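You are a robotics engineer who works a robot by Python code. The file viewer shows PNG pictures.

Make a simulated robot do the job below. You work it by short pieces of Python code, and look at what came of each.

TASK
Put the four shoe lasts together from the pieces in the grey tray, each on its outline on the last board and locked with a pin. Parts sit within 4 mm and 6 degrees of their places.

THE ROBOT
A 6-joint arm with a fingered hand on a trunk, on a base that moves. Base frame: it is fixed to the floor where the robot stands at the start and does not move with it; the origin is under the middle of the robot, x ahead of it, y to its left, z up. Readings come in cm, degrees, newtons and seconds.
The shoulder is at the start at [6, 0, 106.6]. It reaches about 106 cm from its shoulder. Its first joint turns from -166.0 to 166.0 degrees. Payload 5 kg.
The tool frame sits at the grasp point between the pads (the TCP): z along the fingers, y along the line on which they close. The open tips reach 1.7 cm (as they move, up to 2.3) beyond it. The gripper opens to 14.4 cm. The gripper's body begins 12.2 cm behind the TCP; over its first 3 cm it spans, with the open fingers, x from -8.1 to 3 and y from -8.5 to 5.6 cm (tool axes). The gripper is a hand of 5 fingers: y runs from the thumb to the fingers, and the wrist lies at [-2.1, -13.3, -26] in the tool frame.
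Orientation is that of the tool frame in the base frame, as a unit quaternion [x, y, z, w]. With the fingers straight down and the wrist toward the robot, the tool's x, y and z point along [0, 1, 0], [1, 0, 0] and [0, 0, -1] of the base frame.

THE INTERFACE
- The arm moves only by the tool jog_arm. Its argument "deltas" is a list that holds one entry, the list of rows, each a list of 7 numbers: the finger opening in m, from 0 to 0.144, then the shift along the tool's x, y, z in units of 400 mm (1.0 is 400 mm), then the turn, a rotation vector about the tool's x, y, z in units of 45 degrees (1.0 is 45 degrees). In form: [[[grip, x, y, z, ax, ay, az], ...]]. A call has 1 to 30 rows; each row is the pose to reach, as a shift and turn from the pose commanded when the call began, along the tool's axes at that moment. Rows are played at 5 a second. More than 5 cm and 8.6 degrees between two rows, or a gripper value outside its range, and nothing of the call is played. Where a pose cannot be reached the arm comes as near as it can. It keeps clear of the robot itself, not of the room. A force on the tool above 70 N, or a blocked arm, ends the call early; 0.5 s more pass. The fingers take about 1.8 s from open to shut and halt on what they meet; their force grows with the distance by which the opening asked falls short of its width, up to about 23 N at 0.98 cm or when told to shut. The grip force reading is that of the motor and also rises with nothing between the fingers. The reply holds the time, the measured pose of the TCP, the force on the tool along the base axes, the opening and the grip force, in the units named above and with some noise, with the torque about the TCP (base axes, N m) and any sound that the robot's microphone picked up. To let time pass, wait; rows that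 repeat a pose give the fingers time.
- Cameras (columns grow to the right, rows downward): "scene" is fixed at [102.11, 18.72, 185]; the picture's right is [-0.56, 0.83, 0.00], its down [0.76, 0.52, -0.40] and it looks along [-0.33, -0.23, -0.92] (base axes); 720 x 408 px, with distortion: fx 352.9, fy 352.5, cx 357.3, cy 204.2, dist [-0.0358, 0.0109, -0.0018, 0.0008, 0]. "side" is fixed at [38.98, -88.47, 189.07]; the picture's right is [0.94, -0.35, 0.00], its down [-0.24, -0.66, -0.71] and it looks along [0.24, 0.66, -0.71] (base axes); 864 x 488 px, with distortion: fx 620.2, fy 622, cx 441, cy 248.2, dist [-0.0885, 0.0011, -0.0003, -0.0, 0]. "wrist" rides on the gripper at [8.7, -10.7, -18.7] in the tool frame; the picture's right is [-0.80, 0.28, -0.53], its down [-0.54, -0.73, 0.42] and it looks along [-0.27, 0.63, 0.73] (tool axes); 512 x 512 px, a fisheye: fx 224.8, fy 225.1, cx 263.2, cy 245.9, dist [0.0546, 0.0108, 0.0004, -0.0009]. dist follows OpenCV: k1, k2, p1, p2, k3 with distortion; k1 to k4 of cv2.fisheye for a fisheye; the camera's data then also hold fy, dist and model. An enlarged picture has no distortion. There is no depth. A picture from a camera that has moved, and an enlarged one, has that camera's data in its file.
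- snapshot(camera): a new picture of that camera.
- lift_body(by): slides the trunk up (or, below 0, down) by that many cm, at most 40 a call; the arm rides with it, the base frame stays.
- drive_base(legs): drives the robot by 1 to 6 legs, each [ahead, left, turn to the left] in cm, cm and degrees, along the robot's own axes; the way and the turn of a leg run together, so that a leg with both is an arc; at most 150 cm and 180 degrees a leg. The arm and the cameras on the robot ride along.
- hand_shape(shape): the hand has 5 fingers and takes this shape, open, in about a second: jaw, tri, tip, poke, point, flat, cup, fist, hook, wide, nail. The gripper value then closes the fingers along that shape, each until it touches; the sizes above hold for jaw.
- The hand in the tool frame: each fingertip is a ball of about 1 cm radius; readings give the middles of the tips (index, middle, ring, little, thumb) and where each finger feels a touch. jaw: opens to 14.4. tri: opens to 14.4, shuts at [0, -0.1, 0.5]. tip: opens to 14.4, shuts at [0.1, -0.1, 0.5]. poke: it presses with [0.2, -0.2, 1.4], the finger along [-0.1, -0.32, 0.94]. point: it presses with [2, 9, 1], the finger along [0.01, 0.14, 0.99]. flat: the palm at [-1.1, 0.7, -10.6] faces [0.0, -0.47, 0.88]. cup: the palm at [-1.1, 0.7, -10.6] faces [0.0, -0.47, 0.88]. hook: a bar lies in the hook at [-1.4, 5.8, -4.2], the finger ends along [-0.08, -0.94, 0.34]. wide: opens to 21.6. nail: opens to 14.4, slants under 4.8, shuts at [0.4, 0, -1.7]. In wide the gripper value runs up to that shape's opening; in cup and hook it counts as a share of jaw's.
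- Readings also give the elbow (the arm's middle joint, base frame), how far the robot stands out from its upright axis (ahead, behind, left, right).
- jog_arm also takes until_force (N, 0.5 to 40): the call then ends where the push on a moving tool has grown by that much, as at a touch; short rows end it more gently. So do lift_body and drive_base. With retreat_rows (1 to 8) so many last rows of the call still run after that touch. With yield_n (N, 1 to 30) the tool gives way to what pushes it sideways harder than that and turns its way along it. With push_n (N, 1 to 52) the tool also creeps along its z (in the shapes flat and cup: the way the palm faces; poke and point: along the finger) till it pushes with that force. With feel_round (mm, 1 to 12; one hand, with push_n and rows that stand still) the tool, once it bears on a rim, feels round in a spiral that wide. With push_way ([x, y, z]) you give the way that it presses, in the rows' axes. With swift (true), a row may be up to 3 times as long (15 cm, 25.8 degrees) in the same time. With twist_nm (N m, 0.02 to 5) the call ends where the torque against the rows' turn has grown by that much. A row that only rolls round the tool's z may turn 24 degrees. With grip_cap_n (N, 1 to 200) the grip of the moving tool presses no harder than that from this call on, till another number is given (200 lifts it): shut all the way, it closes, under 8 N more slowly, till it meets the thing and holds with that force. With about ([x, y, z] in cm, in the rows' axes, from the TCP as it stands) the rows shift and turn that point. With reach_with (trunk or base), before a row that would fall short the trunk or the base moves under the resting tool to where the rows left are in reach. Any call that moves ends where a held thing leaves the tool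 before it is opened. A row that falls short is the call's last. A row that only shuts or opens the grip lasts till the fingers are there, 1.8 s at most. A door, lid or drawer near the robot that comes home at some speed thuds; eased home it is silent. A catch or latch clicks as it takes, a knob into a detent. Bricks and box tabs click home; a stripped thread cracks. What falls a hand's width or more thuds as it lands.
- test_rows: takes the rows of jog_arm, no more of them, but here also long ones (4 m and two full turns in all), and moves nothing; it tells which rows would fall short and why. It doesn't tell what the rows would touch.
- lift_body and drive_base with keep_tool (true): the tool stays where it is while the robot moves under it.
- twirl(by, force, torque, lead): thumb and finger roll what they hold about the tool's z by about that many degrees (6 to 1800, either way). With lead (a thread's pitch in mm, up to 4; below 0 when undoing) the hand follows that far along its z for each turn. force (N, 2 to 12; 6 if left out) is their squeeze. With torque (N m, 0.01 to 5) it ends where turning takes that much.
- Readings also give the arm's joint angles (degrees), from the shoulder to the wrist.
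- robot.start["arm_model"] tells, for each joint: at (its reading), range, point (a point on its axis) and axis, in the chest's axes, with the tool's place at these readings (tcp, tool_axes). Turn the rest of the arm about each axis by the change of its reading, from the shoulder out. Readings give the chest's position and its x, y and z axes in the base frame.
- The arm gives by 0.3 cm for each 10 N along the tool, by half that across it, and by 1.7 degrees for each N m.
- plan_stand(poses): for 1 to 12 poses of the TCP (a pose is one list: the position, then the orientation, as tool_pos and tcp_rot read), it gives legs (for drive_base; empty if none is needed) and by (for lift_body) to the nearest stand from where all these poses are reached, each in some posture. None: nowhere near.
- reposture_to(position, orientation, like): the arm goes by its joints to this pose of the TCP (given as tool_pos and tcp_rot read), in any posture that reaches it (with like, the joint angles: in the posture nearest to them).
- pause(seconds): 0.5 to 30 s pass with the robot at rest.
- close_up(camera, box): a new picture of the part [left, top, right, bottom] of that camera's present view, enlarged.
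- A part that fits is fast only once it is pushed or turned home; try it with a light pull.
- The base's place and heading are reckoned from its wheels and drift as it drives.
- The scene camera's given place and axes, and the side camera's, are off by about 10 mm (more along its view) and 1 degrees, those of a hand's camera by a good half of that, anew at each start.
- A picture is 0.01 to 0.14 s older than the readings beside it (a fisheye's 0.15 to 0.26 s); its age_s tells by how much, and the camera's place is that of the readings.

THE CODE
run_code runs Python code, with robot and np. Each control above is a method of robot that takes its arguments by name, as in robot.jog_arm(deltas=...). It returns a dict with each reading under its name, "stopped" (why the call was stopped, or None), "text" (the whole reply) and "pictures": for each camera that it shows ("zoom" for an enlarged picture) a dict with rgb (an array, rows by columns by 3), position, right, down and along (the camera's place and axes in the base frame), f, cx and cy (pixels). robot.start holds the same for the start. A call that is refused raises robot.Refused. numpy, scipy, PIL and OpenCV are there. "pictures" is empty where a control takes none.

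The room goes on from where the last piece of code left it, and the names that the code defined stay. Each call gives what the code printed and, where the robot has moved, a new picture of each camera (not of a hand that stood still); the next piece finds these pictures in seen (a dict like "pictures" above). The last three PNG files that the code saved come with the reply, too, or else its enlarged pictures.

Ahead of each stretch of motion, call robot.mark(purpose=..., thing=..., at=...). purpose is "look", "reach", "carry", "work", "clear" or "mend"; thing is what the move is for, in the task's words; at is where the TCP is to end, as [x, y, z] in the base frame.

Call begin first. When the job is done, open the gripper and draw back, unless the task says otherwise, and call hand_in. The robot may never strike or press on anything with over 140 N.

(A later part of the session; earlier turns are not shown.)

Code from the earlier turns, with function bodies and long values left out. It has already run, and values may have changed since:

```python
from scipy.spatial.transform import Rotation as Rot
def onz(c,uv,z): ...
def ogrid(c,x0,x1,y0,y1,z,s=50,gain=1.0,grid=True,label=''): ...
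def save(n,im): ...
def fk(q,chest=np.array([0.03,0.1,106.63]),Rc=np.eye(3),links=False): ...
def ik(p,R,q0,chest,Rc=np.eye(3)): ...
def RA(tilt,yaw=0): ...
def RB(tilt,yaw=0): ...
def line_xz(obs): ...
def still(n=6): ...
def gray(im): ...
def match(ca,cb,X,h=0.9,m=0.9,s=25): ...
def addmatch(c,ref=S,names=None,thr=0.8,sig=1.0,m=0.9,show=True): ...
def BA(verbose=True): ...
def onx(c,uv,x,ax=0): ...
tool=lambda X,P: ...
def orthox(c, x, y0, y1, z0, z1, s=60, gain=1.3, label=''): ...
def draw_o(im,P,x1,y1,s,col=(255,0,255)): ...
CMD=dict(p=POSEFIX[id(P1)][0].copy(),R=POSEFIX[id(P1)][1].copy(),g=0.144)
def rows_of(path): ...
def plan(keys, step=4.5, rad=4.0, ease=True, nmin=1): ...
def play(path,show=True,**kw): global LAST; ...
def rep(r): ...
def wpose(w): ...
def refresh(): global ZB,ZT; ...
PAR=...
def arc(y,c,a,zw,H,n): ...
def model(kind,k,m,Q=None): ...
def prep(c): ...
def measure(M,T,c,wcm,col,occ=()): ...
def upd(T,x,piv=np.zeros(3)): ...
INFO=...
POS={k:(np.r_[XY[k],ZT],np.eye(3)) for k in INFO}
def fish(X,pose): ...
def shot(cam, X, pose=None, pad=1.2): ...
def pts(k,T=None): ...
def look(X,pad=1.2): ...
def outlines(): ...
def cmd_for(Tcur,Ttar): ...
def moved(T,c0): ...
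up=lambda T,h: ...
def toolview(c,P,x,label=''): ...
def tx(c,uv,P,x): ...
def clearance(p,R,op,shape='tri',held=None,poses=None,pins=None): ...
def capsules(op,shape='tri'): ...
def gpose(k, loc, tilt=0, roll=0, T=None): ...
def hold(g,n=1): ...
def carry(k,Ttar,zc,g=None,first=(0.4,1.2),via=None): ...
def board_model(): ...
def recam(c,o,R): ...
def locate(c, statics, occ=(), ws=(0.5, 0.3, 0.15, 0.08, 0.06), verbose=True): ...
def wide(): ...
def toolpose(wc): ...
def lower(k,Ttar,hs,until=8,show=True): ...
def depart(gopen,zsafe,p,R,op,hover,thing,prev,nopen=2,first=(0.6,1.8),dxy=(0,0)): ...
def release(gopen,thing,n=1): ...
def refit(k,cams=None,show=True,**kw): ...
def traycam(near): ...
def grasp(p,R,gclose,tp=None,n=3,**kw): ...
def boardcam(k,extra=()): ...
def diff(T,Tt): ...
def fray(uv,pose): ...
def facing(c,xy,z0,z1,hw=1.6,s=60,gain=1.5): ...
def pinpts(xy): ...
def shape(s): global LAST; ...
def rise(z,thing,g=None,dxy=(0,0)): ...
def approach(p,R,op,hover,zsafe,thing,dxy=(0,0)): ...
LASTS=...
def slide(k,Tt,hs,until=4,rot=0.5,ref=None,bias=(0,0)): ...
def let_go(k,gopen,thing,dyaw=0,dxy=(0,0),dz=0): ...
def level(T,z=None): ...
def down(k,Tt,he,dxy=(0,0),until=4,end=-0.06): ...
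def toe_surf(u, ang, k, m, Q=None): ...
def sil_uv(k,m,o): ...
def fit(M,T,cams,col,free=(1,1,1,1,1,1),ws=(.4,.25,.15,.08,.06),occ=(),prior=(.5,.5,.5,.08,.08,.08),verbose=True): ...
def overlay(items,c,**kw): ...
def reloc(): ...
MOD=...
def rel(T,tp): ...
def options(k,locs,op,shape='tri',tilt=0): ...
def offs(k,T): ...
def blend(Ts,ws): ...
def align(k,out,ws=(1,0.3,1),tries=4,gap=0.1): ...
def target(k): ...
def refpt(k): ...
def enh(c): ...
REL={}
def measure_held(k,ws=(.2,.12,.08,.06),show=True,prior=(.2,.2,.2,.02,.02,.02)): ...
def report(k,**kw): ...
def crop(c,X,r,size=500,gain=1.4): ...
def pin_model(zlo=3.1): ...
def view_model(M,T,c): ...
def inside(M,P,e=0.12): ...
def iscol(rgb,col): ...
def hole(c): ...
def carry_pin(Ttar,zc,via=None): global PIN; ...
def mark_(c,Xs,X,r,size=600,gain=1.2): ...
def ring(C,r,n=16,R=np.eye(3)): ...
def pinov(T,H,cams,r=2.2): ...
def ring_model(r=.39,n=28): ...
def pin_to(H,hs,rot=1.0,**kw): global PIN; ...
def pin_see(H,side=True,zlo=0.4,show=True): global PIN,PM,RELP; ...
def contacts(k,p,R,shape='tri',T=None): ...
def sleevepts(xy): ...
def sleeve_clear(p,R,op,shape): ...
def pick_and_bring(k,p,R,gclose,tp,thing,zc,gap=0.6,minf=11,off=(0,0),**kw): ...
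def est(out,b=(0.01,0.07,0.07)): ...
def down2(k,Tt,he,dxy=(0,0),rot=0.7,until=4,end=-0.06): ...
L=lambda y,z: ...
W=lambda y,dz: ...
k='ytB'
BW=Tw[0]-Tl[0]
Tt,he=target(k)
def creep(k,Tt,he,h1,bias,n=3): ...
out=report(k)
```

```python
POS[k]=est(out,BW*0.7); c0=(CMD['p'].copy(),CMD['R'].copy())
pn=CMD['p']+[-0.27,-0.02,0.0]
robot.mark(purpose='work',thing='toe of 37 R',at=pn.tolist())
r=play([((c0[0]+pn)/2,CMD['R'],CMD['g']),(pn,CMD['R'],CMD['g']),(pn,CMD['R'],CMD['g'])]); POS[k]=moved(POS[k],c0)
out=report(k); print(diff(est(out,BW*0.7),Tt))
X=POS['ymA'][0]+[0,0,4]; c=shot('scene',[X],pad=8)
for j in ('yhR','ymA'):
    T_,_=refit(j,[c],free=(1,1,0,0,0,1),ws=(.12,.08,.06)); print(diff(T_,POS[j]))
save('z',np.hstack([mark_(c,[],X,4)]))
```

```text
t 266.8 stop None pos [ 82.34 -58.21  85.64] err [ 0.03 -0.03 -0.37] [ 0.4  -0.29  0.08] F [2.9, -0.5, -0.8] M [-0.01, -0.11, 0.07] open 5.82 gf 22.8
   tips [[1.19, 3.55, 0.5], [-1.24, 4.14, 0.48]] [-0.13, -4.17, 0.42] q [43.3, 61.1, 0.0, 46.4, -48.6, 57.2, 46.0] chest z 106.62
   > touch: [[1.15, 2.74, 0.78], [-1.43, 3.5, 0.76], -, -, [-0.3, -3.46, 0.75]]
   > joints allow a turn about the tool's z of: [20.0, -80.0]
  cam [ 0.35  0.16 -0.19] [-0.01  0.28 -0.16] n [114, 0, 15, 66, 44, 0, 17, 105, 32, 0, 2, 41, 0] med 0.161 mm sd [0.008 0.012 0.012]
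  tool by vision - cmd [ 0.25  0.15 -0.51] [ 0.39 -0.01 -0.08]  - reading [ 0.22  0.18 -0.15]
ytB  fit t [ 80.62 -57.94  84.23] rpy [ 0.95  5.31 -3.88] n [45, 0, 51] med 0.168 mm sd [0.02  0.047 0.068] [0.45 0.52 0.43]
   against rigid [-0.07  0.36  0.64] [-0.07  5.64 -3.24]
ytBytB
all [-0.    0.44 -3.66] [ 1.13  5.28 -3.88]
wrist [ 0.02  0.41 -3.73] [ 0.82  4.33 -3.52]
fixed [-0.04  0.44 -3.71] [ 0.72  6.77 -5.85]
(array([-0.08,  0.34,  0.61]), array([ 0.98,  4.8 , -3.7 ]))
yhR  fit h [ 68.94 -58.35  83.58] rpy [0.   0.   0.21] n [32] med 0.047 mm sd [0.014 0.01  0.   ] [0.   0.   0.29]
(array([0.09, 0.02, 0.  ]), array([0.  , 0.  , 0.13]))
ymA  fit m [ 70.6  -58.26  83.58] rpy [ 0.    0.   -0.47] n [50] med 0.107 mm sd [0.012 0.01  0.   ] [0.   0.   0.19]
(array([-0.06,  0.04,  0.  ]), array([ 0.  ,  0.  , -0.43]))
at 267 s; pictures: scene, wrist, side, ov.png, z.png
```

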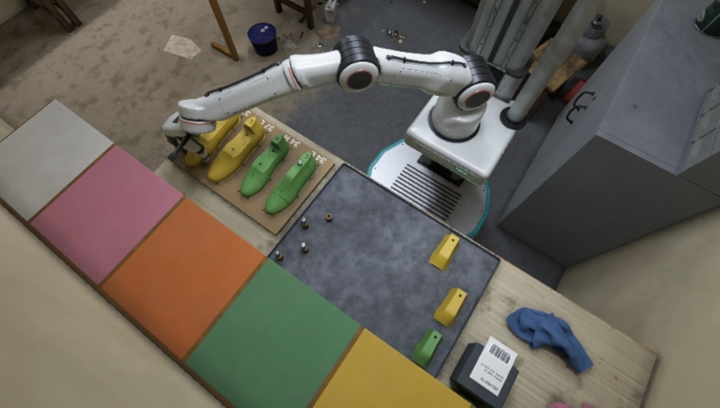

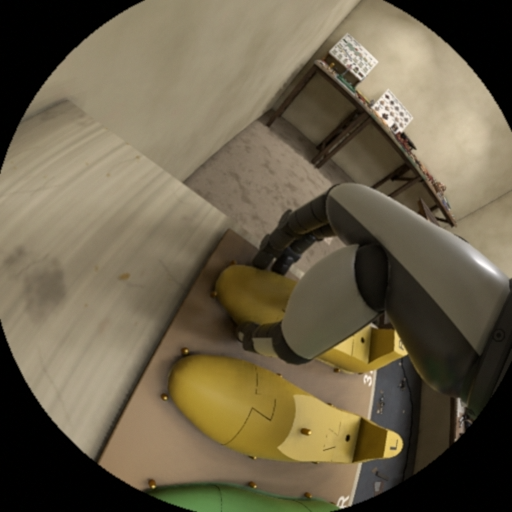

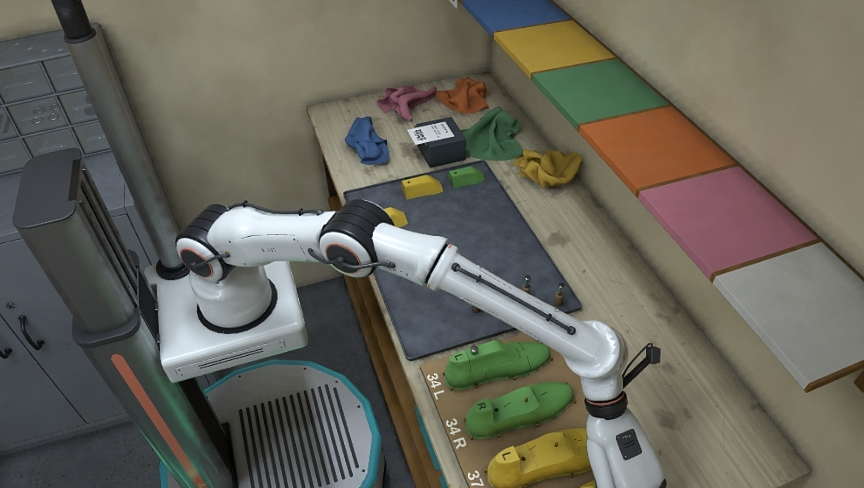

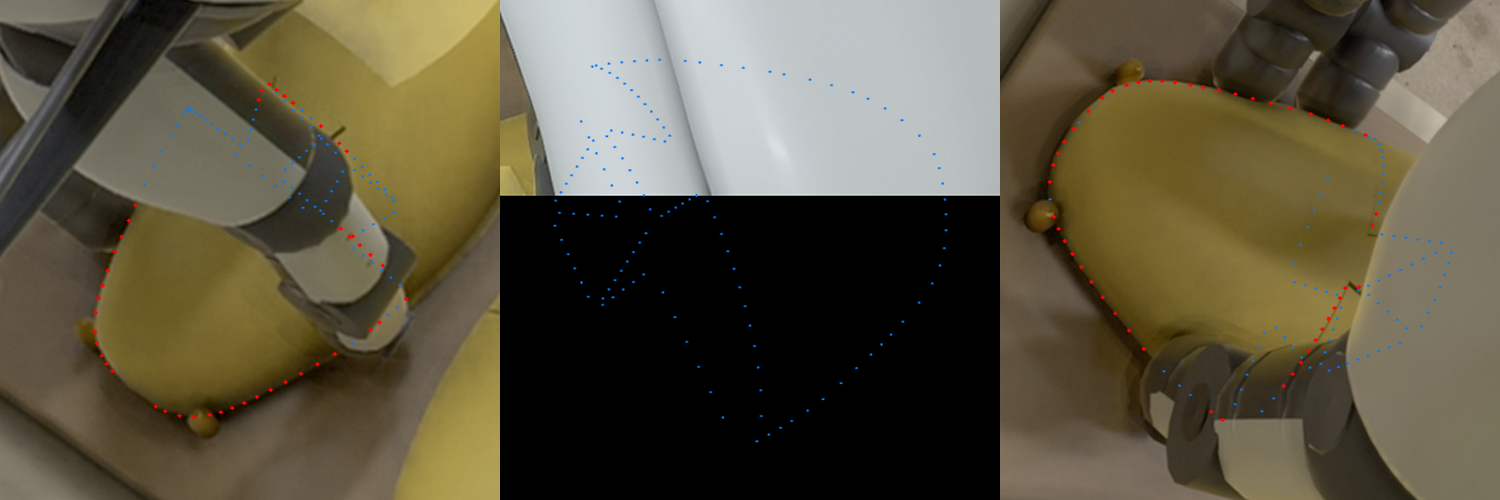

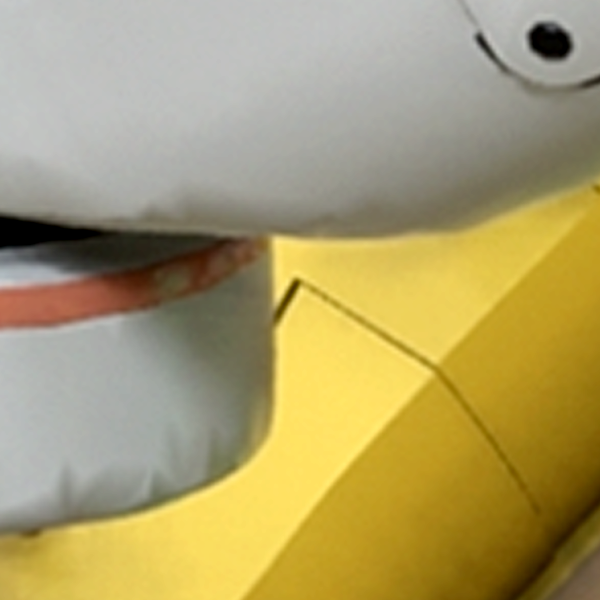

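```python
POS[k]=(Tt[0]+[-0.1,0,0],Tt[1]); POS['ymA']=(POS['ymA'][0]+[-0.05,0,0],POS['ymA'][1])
k='ycA'; locc=(3.0,0,2.55); p,R=gpose(k,locc,0,3); op=0.043
options(k,[(locc,3)],4.3); contacts(k,p,R)
r=release(0.074,'toe of 37 R')
r=depart(0.074,95.0,p,R,op,3.0,'cap of 37 R','toe of 37 R',nopen=0)
PP_=np.vstack([pts('ymA'),pts('ytB'),pts('yhR')]); cs=[shot('scene',PP_)]
for j in ('yhR','ymA','ytB'):
    T_,_=refit(j,cs,free=(1,1,0,0,0,1),ws=(.15,.1,.06)); print(diff(T_,POS[j]),diff(T_,target(j)[0]) if j!='yhR' else ''); POS[j]=T_
wc,tp=traycam(p); Tw,_=refit(k,[wc],free=(1,1,0,0,0,1)); print(diff(Tw,POS[k]))
save('ov',np.hstack([overlay([(MOD[k],Tw,k[0])],wc,size=800,pad=120),overlay([(MOD[j],POS[j],j[0]) for j in ('ymA','ytB','yhR')],cs[0],size=800,pad=30)]))
```

```text
(3.0, 0, 2.55) 3 tray {} board {}
    index t 2.34 at [ 4.3  -1.56  2.46] normal [-0.   -0.97  0.26] angle to opposite 25
    middle t 2.36 at [ 1.72 -1.59  2.4 ] normal [ 0.   -0.96  0.27] angle to opposite 26
    thumb t 2.42 at [3.  1.6 2.3] normal [-0.    0.96  0.27] angle to opposite 18
t 274.2 stop None pos [64.21 24.79 88.51] err [-0.02  0.06 -0.15] [ 0.36 -0.35 -0.1 ] F [0.4, -0.1, -0.6] M [-0.01, -0.01, -0.01] open 4.4 gf 0.1
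   tips [[1.17, 3.14, 0.63], [-1.2, 3.13, 0.5]] [0.02, -3.24, 0.38] q [-43.5, 20.4, 0.0, 111.4, -56.8, 94.8, 118.4] chest z 106.64
   > joints allow a turn about the tool's z of: [90.0, -100.0]
yhR  fit h [ 68.86 -58.39  83.58] rpy [ 0.    0.   -0.12] n [61] med 0.047 mm sd [0.008 0.006 0.   ] [0.   0.   0.15]
(array([ 0.01, -0.02,  0.  ]), array([ 0.  ,  0.  , -0.19])) 
ymA  fit m [ 70.57 -58.29  83.58] rpy [ 0.    0.   -0.64] n [79] med 0.104 mm sd [0.01  0.006 0.   ] [0.   0.   0.12]
(array([-0.04,  0.01,  0.  ]), array([ 0. ,  0. , -0.6])) (array([-0.04,  0.11,  0.  ]), array([ 0.  ,  0.  , -0.52]))
ytB  fit t [ 80.51 -58.4   83.58] rpy [ 0.    0.   -0.91] n [45] med 0.149 mm sd [0.021 0.017 0.   ] [0.   0.   0.46]
(array([-0.08, -0.09,  0.  ]), array([ 0.  ,  0.  , -0.87])) (array([-0.09,  0.  ,  0.  ]), array([ 0.  ,  0.  , -0.27]))
  cam [ 0.15  0.13 -0.01] [-0.18  0.07  0.04] n [107, 70] med 0.083 mm sd [0.031 0.033 0.017]
  tool by vision - cmd [ 0.11  0.13 -0.11] [ 0.19 -0.29 -0.06]  - reading [0.14 0.07 0.04]
ycA  fit c [61.23 24.71 82.66] rpy [ 0.    0.   -0.09] n [70] med 0.086 mm sd [0.007 0.005 0.   ] [0.   0.   0.11]
(array([ 0.  , -0.01,  0.  ]), array([0.  , 0.  , 0.15]))
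at 274 s; pictures: scene, wrist, side, ov.png
```

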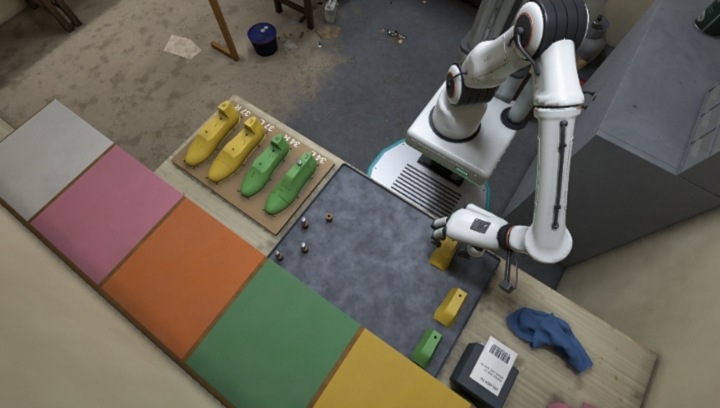

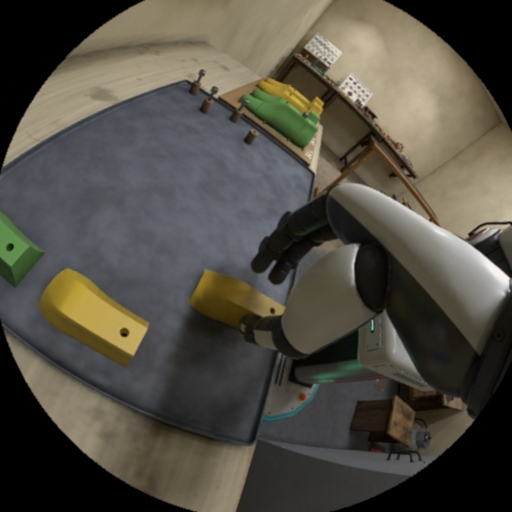

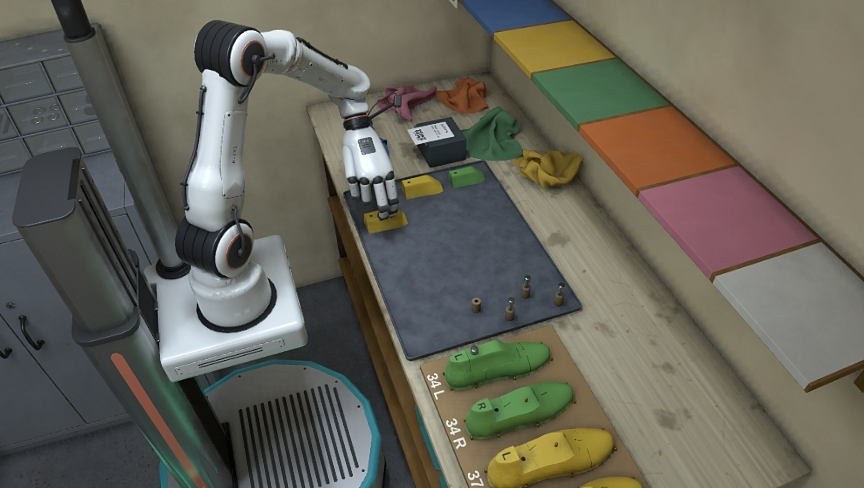

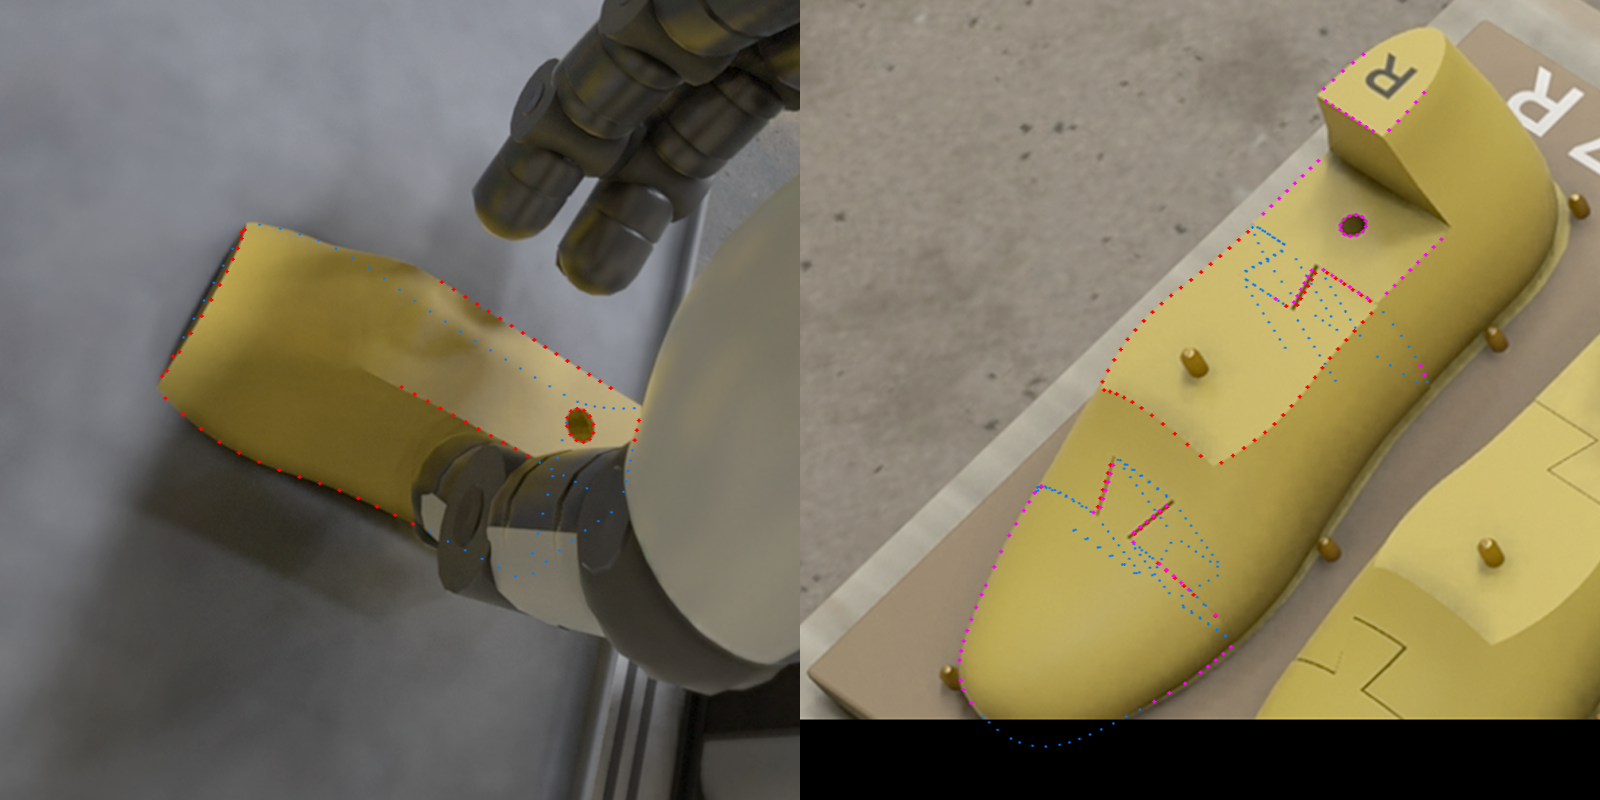

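```python
_target=target
def target(k):
    if INFO[k][0]!='c': return _target(k)
    n=[a for a in LASTS if k in LASTS[a]][0]; h,m_,t,c=LASTS[n]; kk=INFO[k][1]; T=POS[m_]
    peg=T[0]+T[1]@[4.0*kk,0,0]; o=POS[h][0]; L=4.0*kk+PAR['xf']*kk+0.05
    yaw=np.arctan2(peg[1]-o[1],peg[0]-o[0]); x=max(0.6*(peg[0]-L)+0.4*o[0],o[0]-0.01)
    return (np.array([x,o[1],T[0][2]+PAR['hs']*kk]),Rot.from_euler('z',yaw).as_matrix()),1.1*kk
print(target('gcA')[0][0],POS['gcA'][0]); print(target(k),refpt(k))
def pick_cap(k,locc,gclose,tp,thing,zc,gap,off):
    global BW,Tt,he
    p,R=gpose(k,locc,0,3); r=grasp(p,R,gclose,tp)
    wc,tp=traycam(p)
    Tl,_=refit(k,[wc],free=(1,1,0,0,0,1),prior=(.3,.3,.05,.01,.01,.05)); POS[k]=Tl
    Tw,_=refit(k,[wc],ws=(.1,.06),prior=(.2,.2,.2,.02,.02,.02)); print('bias',diff(Tw,Tl))
    REL[k]=rel(Tl,tp); BW=Tw[0]-Tl[0]
    if r['grasp_force']<11 or r['stopped']:
        save('ov',overlay([(MOD[k],Tw,k[0])],wc,size=600,pad=120)); return None
    Tt,he=target(k); robot.mark(purpose='carry',thing=thing,at=cmd_for(POS[k],Tt)[0].tolist())
    Tg=up(Tt,he+gap); Tg=(Tg[0]+np.r_[off,0],Tg[1])
    r=carry(k,Tg,zc,via=[cmd_for(POS[k],Tg)[0][:2]+[1.2,14]])
    if r['stopped']: return None
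    return report(k)
POS[k]=Tw
out=pick_cap(k,locc,0.013,tp,'cap of 37 R',93.6,0.85,(0.3,-0.05))
```

```text
[ 68.26354744 -25.04963607  87.58711995] [ 68.2252346  -25.05047426  87.60000573]
((array([ 68.84664223, -58.39198449,  87.96789524]), array([[ 0.99994595, -0.01039666,  0.        ],
       [ 0.01039666,  0.99994595,  0.        ],
       [ 0.        ,  0.        ,  1.        ]])), 1.1) [6.2 0.  0. ]
t 276.5 stop None pos [64.14 24.73 85.73] err [-0.09  0.    0.07] [ 0.25 -0.35 -0.25] F [0.5, 0.2, 0.7] M [-0.02, -0.04, 0.02] open 2.9 gf 23.0
   tips [[1.16, 2.49, 0.6], [-1.3, 2.5, 0.56]] [0.05, -2.6, 0.35] q [-43.4, 23.1, 0.0, 112.4, -55.6, 90.5, 121.9] chest z 106.64
   > mean force: [0.08, 0.0, 0.21]
   > touch: [[1.25, 1.8, 0.77], [-1.3, 1.74, 0.78], -, -, [-0.03, -1.94, 0.8]]
   > joints allow a turn about the tool's z of: [90.0, -110.0]
  cam [ 0.   -0.32 -0.17] [ 0.25 -0.43 -0.26] n [102, 55] med 0.167 mm sd [0.039 0.039 0.023]
  tool by vision - cmd [-0.01 -0.2  -0.22] [ 0.5  -0.78 -0.5 ]  - reading [ 0.09 -0.21 -0.29]
ycA  fit c [61.24 24.73 82.66] rpy [ 0.    0.   -0.78] n [56] med 0.172 mm sd [0.009 0.012 0.   ] [0.  0.  0.2]
ycA  fit c [61.2  24.59 82.46] rpy [ 0.23  0.16 -0.32] n [59] med 0.077 mm sd [0.01  0.019 0.036] [0.32 0.55 0.25]
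bias (array([-0.04, -0.14, -0.2 ]), array([0.24, 0.15, 0.46]))
t 282.3 stop None pos [ 71.93 -58.51  92.34] err [-0.21 -0.14 -0.58] [ 0.37 -0.2  -0.25] F [0.2, -0.7, -1.4] M [0.0, 0.02, 0.0] open 2.87 gf 22.9
   tips [[1.16, 2.3, 0.63], [-1.24, 2.38, 0.38]] [0.05, -2.6, 0.35] q [48.6, 41.6, 0.0, 71.6, -51.0, 47.8, 51.5] chest z 106.57
   > touch: [[1.17, 1.83, 0.79], [-1.3, 1.7, 0.83], -, -, [0.05, -1.94, 0.67]]
   > joints allow a turn about the tool's z of: [50.0, -30.0]
expected [ 69.15 -58.44  89.92]
  cam [ 0.18 -0.03  0.11] [-0.06 -0.01 -0.07] n [159, 0, 50, 79, 9, 0, 61, 115, 33, 0, 5, 43, 12, 0] med 0.116 mm sd [0.011 0.013 0.008]
  tool by vision - cmd [-0.04 -0.18 -0.46] [ 0.31 -0.21 -0.31]  - reading [ 0.17 -0.04  0.12]
ycA  fit c [ 69.   -58.64  89.24] rpy [0.5  1.25 1.56] n [65, 0, 58] med 0.146 mm sd [0.009 0.016 0.026] [0.33 0.31 0.2 ]
   against rigid [-0.08 -0.2  -0.47] [0.68 0.71 0.77]
ycAycA
all [ 0.15 -0.14  0.03] [0.47 1.26 0.96]
wrist [ 0.21 -0.07  0.26] [0.25 0.88 1.3 ]
fixed [ 0.2  -0.02  0.21] [-0.16  1.1   1.07]
at 282 s; pictures: scene, wrist, side, ov.png
```

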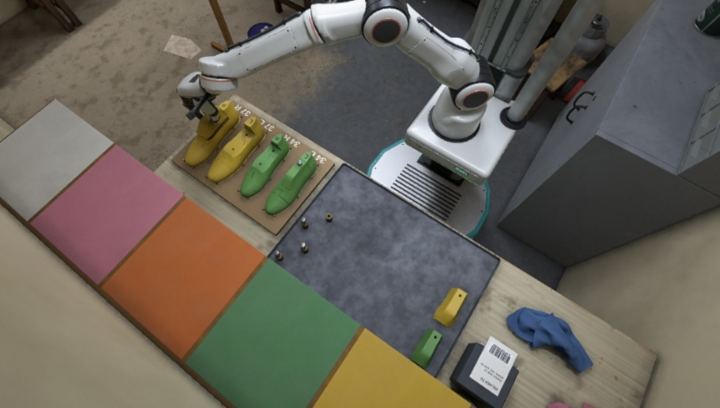

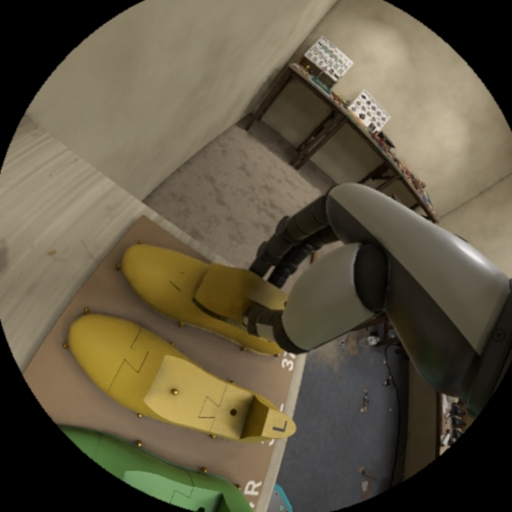

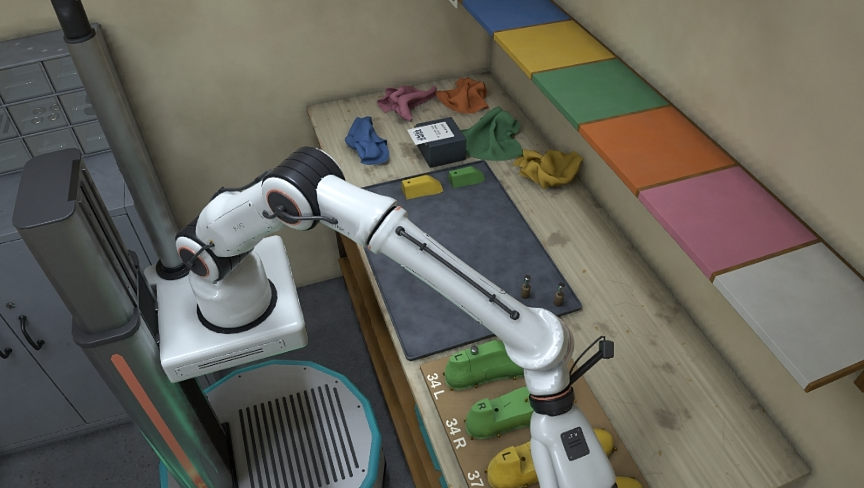

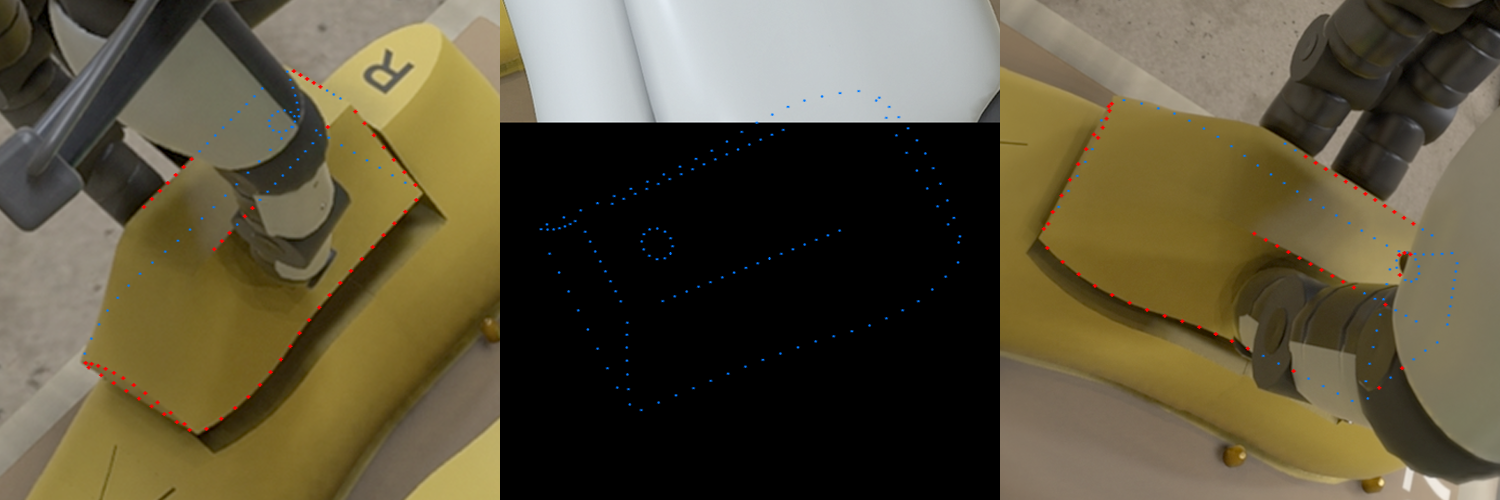

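```python
POS[k]=blend(out,(0.15,1,1)); print(offs(k,POS[k]))
wc,tp=boardcam(k); REL[k]=rel(POS[k],tp)
r=slide(k,Tt,[he+0.2,he+0.14,he+0.14],until=None,rot=0.8,ref=refpt(k),bias=(0.04,-0.02))
out=report(k); print(offs(k,blend(out,(0.15,1,1))))
```

```text
[ 0.20116899 -0.05069256  0.21684906]
  cam [ 0.19 -0.03  0.11] [-0.06 -0.   -0.06] n [151, 0, 50, 79, 10, 0, 59, 115, 33, 0, 4, 43, 12, 0] med 0.119 mm sd [0.011 0.014 0.008]
  tool by vision - cmd [-0.04 -0.18 -0.46] [ 0.3  -0.2  -0.31]  - reading [ 0.17 -0.04  0.12]
t 283.0 stop None pos [ 71.7  -58.42  92.26] err [-0.23 -0.14 -0.54] [0.43 0.02 0.25] F [0.3, -0.2, -0.9] M [0.0, -0.01, 0.01] open 2.87 gf 23.0
   tips [[1.16, 2.3, 0.63], [-1.24, 2.38, 0.38]] [0.05, -2.6, 0.35] q [48.8, 41.0, 0.0, 72.8, -51.1, 46.9, 52.9] chest z 106.57
   > touch: [[1.27, 1.81, 0.79], [-1.29, 1.74, 0.78], -, -, [0.03, -1.91, 0.67]]
   > joints allow a turn about the tool's z of: [50.0, -30.0]
  cam [0.21 0.11 0.19] [-0.22 -0.12 -0.11] n [148, 0, 50, 79, 6, 0, 58, 115, 36, 0, 6, 42, 12, 0] med 0.111 mm sd [0.011 0.013 0.007]
  tool by vision - cmd [-0.01 -0.08 -0.32] [ 0.21 -0.1   0.14]  - reading [0.23 0.05 0.21]
ycA  fit c [ 68.87 -58.43  89.26] rpy [0.41 0.46 1.2 ] n [63, 0, 62] med 0.161 mm sd [0.009 0.016 0.027] [0.33 0.29 0.18]
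   against rigid [-0.04 -0.06 -0.11] [ 0.48  0.16 -0.08]
ycAycA
all [0.03 0.03 0.15] [0.41 0.47 0.61]
wrist [0.06 0.08 0.3 ] [0.14 0.6  0.56]
fixed [0.03 0.05 0.18] [-0.12  0.53  0.51]
[0.04316325 0.06168659 0.23326457]
at 283 s; pictures: scene, wrist, side, ov.png
```

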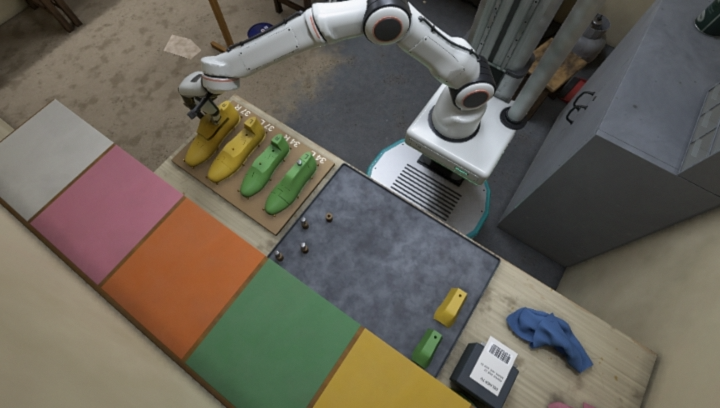

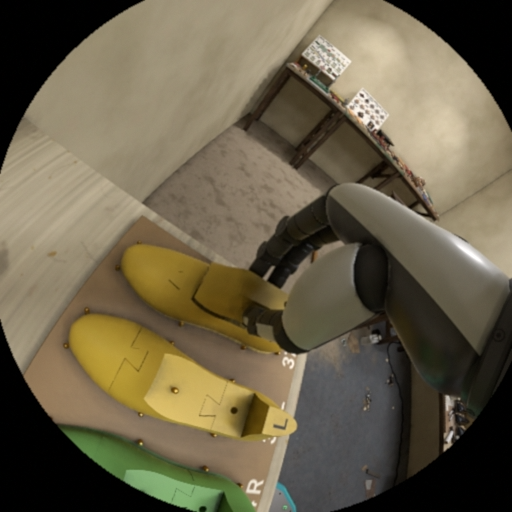

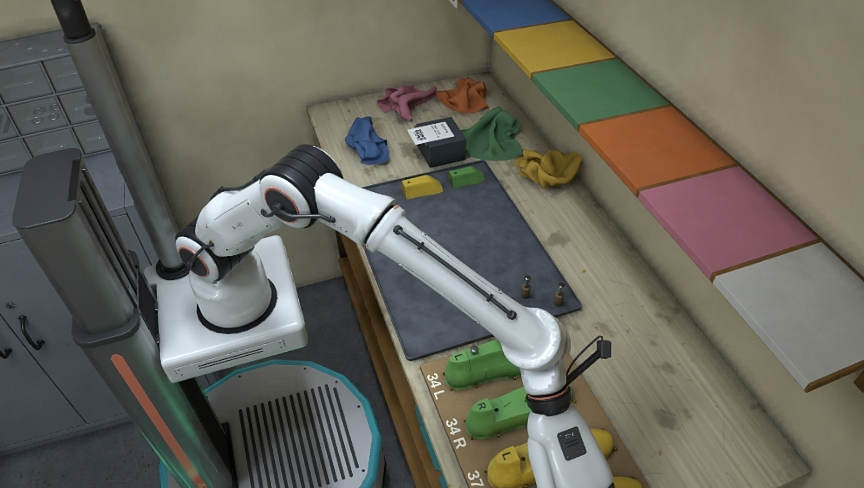

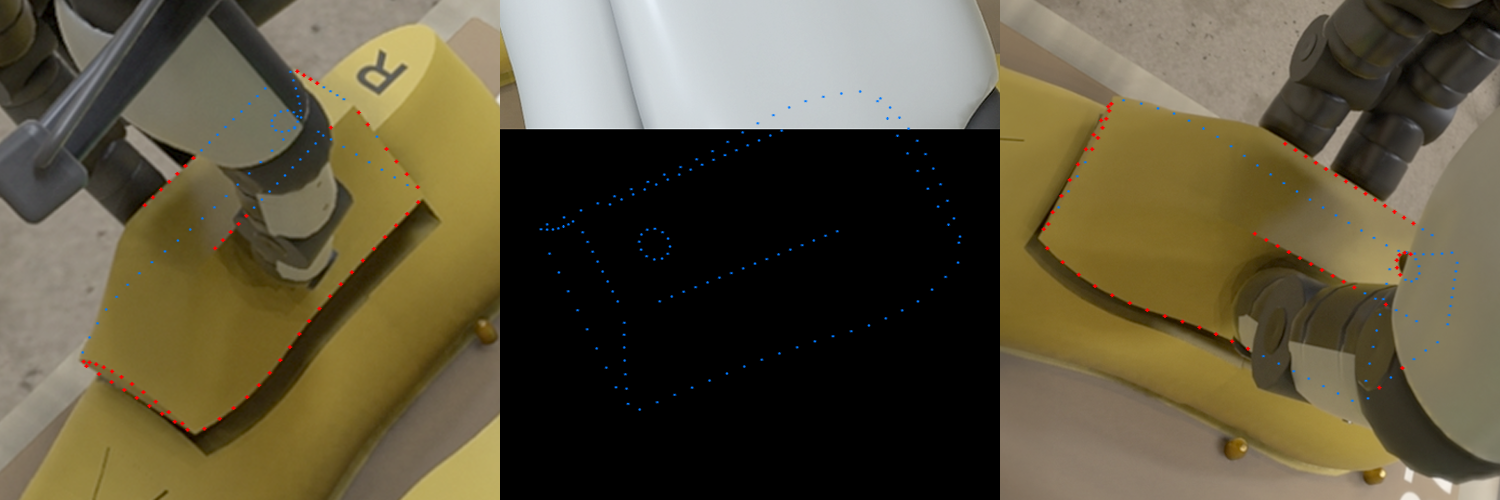

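```python
def cap_down(k,Tt,he,dxy,rot=0.6,until=4,end=-0.08):
    T=POS[k]; f=refpt(k); dR=Rot.from_rotvec(rot*Rot.from_matrix(Tt[1]@T[1].T).as_rotvec()).as_matrix(); Rn=dR@T[1]
    a=T[0]+T[1]@f; h0=a[2]-Tt[0][2]; Tn=(np.r_[a[:2]+dxy,Tt[0][2]]-Rn@f,Rn)
    return lower(k,Tn,[min(h0,he+0.1),he-0.05,he-0.25,he-0.5,0.3,0.05,end,end],until=until)
POS[k]=blend(out,(0.15,1,1))
r=cap_down(k,Tt,he,(-0.04,-0.1))
out=report(k); print(diff(blend(out,(0.5,1,1)),Tt))
```

```text
t 284.8 stop None pos [ 71.65 -58.58  91.1 ] err [-0.22 -0.21 -0.26] [ 0.34 -0.23  0.02] F [-0.2, 1.1, 2.8] M [0.04, 0.03, 0.01] open 2.89 gf 23.1
   tips [[1.16, 2.3, 0.63], [-1.24, 2.38, 0.38]] [0.05, -2.6, 0.35] q [49.0, 41.6, 0.0, 73.7, -51.7, 45.2, 55.5] chest z 106.58
   > touch: [[1.19, 1.66, 0.79], [-1.18, 1.74, 0.72], -, -, [-0.01, -1.88, 0.74]]
   > joints allow a turn about the tool's z of: [50.0, -20.0]
  cam [0.17 0.19 0.03] [-0.18 -0.12 -0.04] n [133, 0, 39, 79, 2, 0, 50, 116, 42, 0, 4, 43, 13, 0] med 0.12 mm sd [0.012 0.014 0.008]
  tool by vision - cmd [-0.03 -0.08 -0.21] [ 0.17 -0.35 -0.03]  - reading [0.2  0.13 0.05]
ycA  fit c [ 68.88 -58.53  87.93] rpy [-0.15 -1.07  1.64] n [60, 0, 61] med 0.165 mm sd [0.009 0.019 0.029] [0.29 0.39 0.23]
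   against rigid [ 0.06 -0.05  0.02] [-0.46 -0.95  0.92]
ycAycA
all [ 0.03 -0.02 -1.02] [-0.12 -1.07  1.04]
wrist [ 0.04  0.01 -0.94] [ 0.   -1.4   0.91]
fixed [-0.01 -0.06 -1.  ] [-0.97 -1.19  0.45]
(array([ 0.02, -0.11, -0.02]), array([-0.41, -1.25,  0.75]))
at 285 s; pictures: scene, wrist, side, ov.png
```

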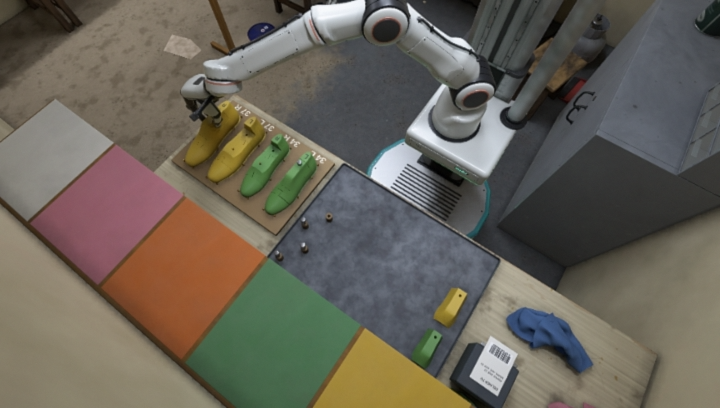

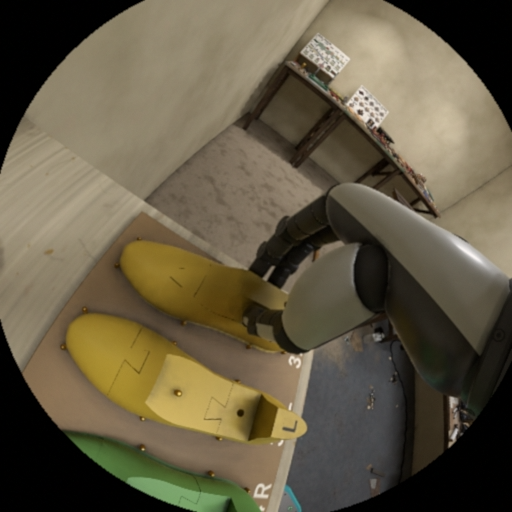

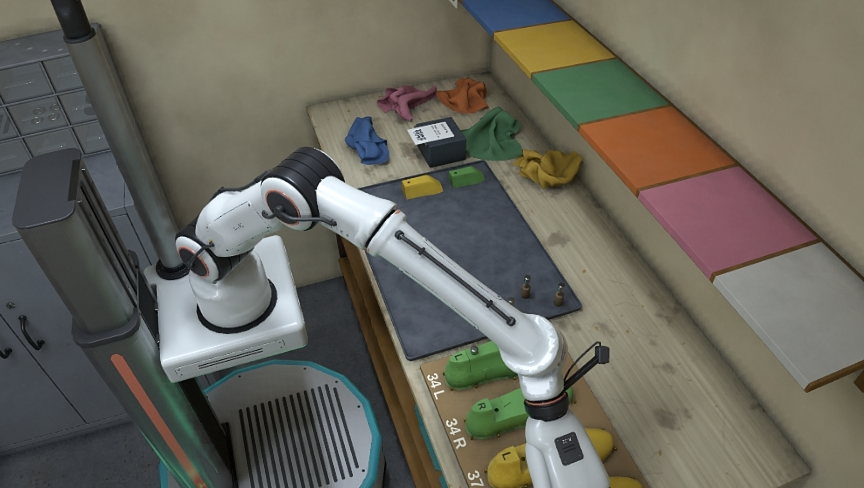

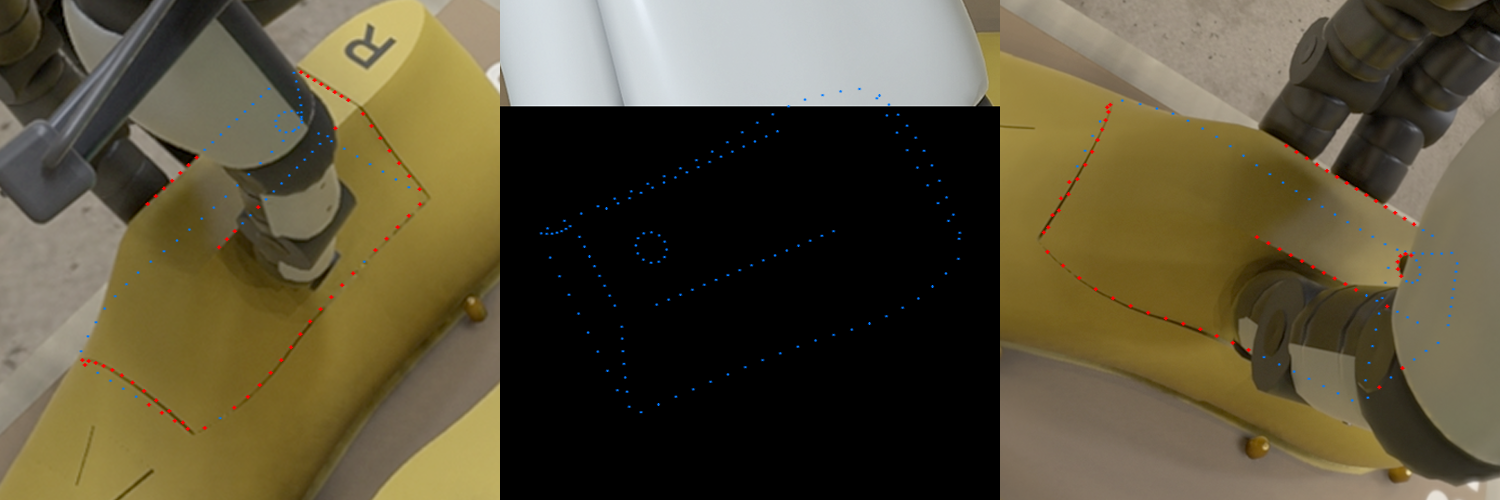

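```python
POS[k]=blend(out,(0.5,1,1))
r=let_go(k,0.046,'cap of 37 R',dyaw=-0.7,dxy=(0,0.085),dz=-0.02)
POS[k]=Tt; j=k
k='ycB'; p,R=gpose(k,locc,0,3); op=0.043
r=depart(0.046,95.8,p,R,op,3.0,'cap of 37 L','cap of 37 R',nopen=0)
PP_=np.vstack([pts('ymA'),pts('yhR'),pts(j)]); cs=[shot('scene',PP_)]
T_,_=refit(j,cs,free=(1,1,0,0,0,1),ws=(.15,.1,.06)); print(diff(T_,POS[j])); POS[j]=T_
T_,_=refit('yhR',cs,free=(1,1,0,0,0,1),ws=(.15,.1,.06)); print(diff(T_,POS['yhR']))
wc,tp=traycam(p); Tw,_=refit(k,[wc],free=(1,1,0,0,0,1)); print(diff(Tw,POS[k]))
save('ov',np.hstack([overlay([(MOD[k],Tw,k[0])],wc,size=800,pad=120),mark_(cs[0],[],POS[j][0]+[3,0,1],7,size=800)]))
```

```text
t 292.7 stop None pos [76.99 33.71 88.63] err [-0.04 -0.21 -0.03] [ 0.25 -0.24 -0.21] F [0.1, 0.7, -0.1] M [0.0, 0.0, -0.01] open 4.38 gf 0.0
   tips [[1.19, 3.21, 0.62], [-1.25, 3.23, 0.49]] [0.07, -3.33, 0.42] q [-41.4, 42.3, 0.0, 76.2, -64.1, 109.8, 103.6] chest z 106.53
   > joints allow a turn about the tool's z of: [100.0, -110.0]
ycA  fit c [ 68.86 -58.43  87.97] rpy [0.   0.   0.24] n [77] med 0.097 mm sd [0.007 0.006 0.   ] [0.   0.   0.19]
(array([ 0.01, -0.04,  0.  ]), array([ 0.  ,  0.  , -0.35]))
yhR  fit h [ 68.8  -58.41  83.58] rpy [ 0.    0.   -0.43] n [19] med 0.033 mm sd [0.01 0.03 0.  ] [0.   0.   0.47]
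(array([-0.06, -0.01,  0.  ]), array([ 0.  ,  0.  , -0.31]))
  cam [-0.07  0.06  0.08] [ 0.06 -0.17  0.09] n [90, 72] med 0.077 mm sd [0.042 0.058 0.028]
  tool by vision - cmd [-0.04 -0.15  0.02] [ 0.31 -0.41 -0.13]  - reading [0.   0.06 0.05]
ycB  fit c [74.02 33.9  82.66] rpy [ 0.    0.   -0.12] n [73] med 0.079 mm sd [0.006 0.005 0.   ] [0.   0.   0.11]
(array([-0.  , -0.01,  0.  ]), array([0.  , 0.  , 0.12]))
at 293 s; pictures: scene, wrist, side, ov.png
```

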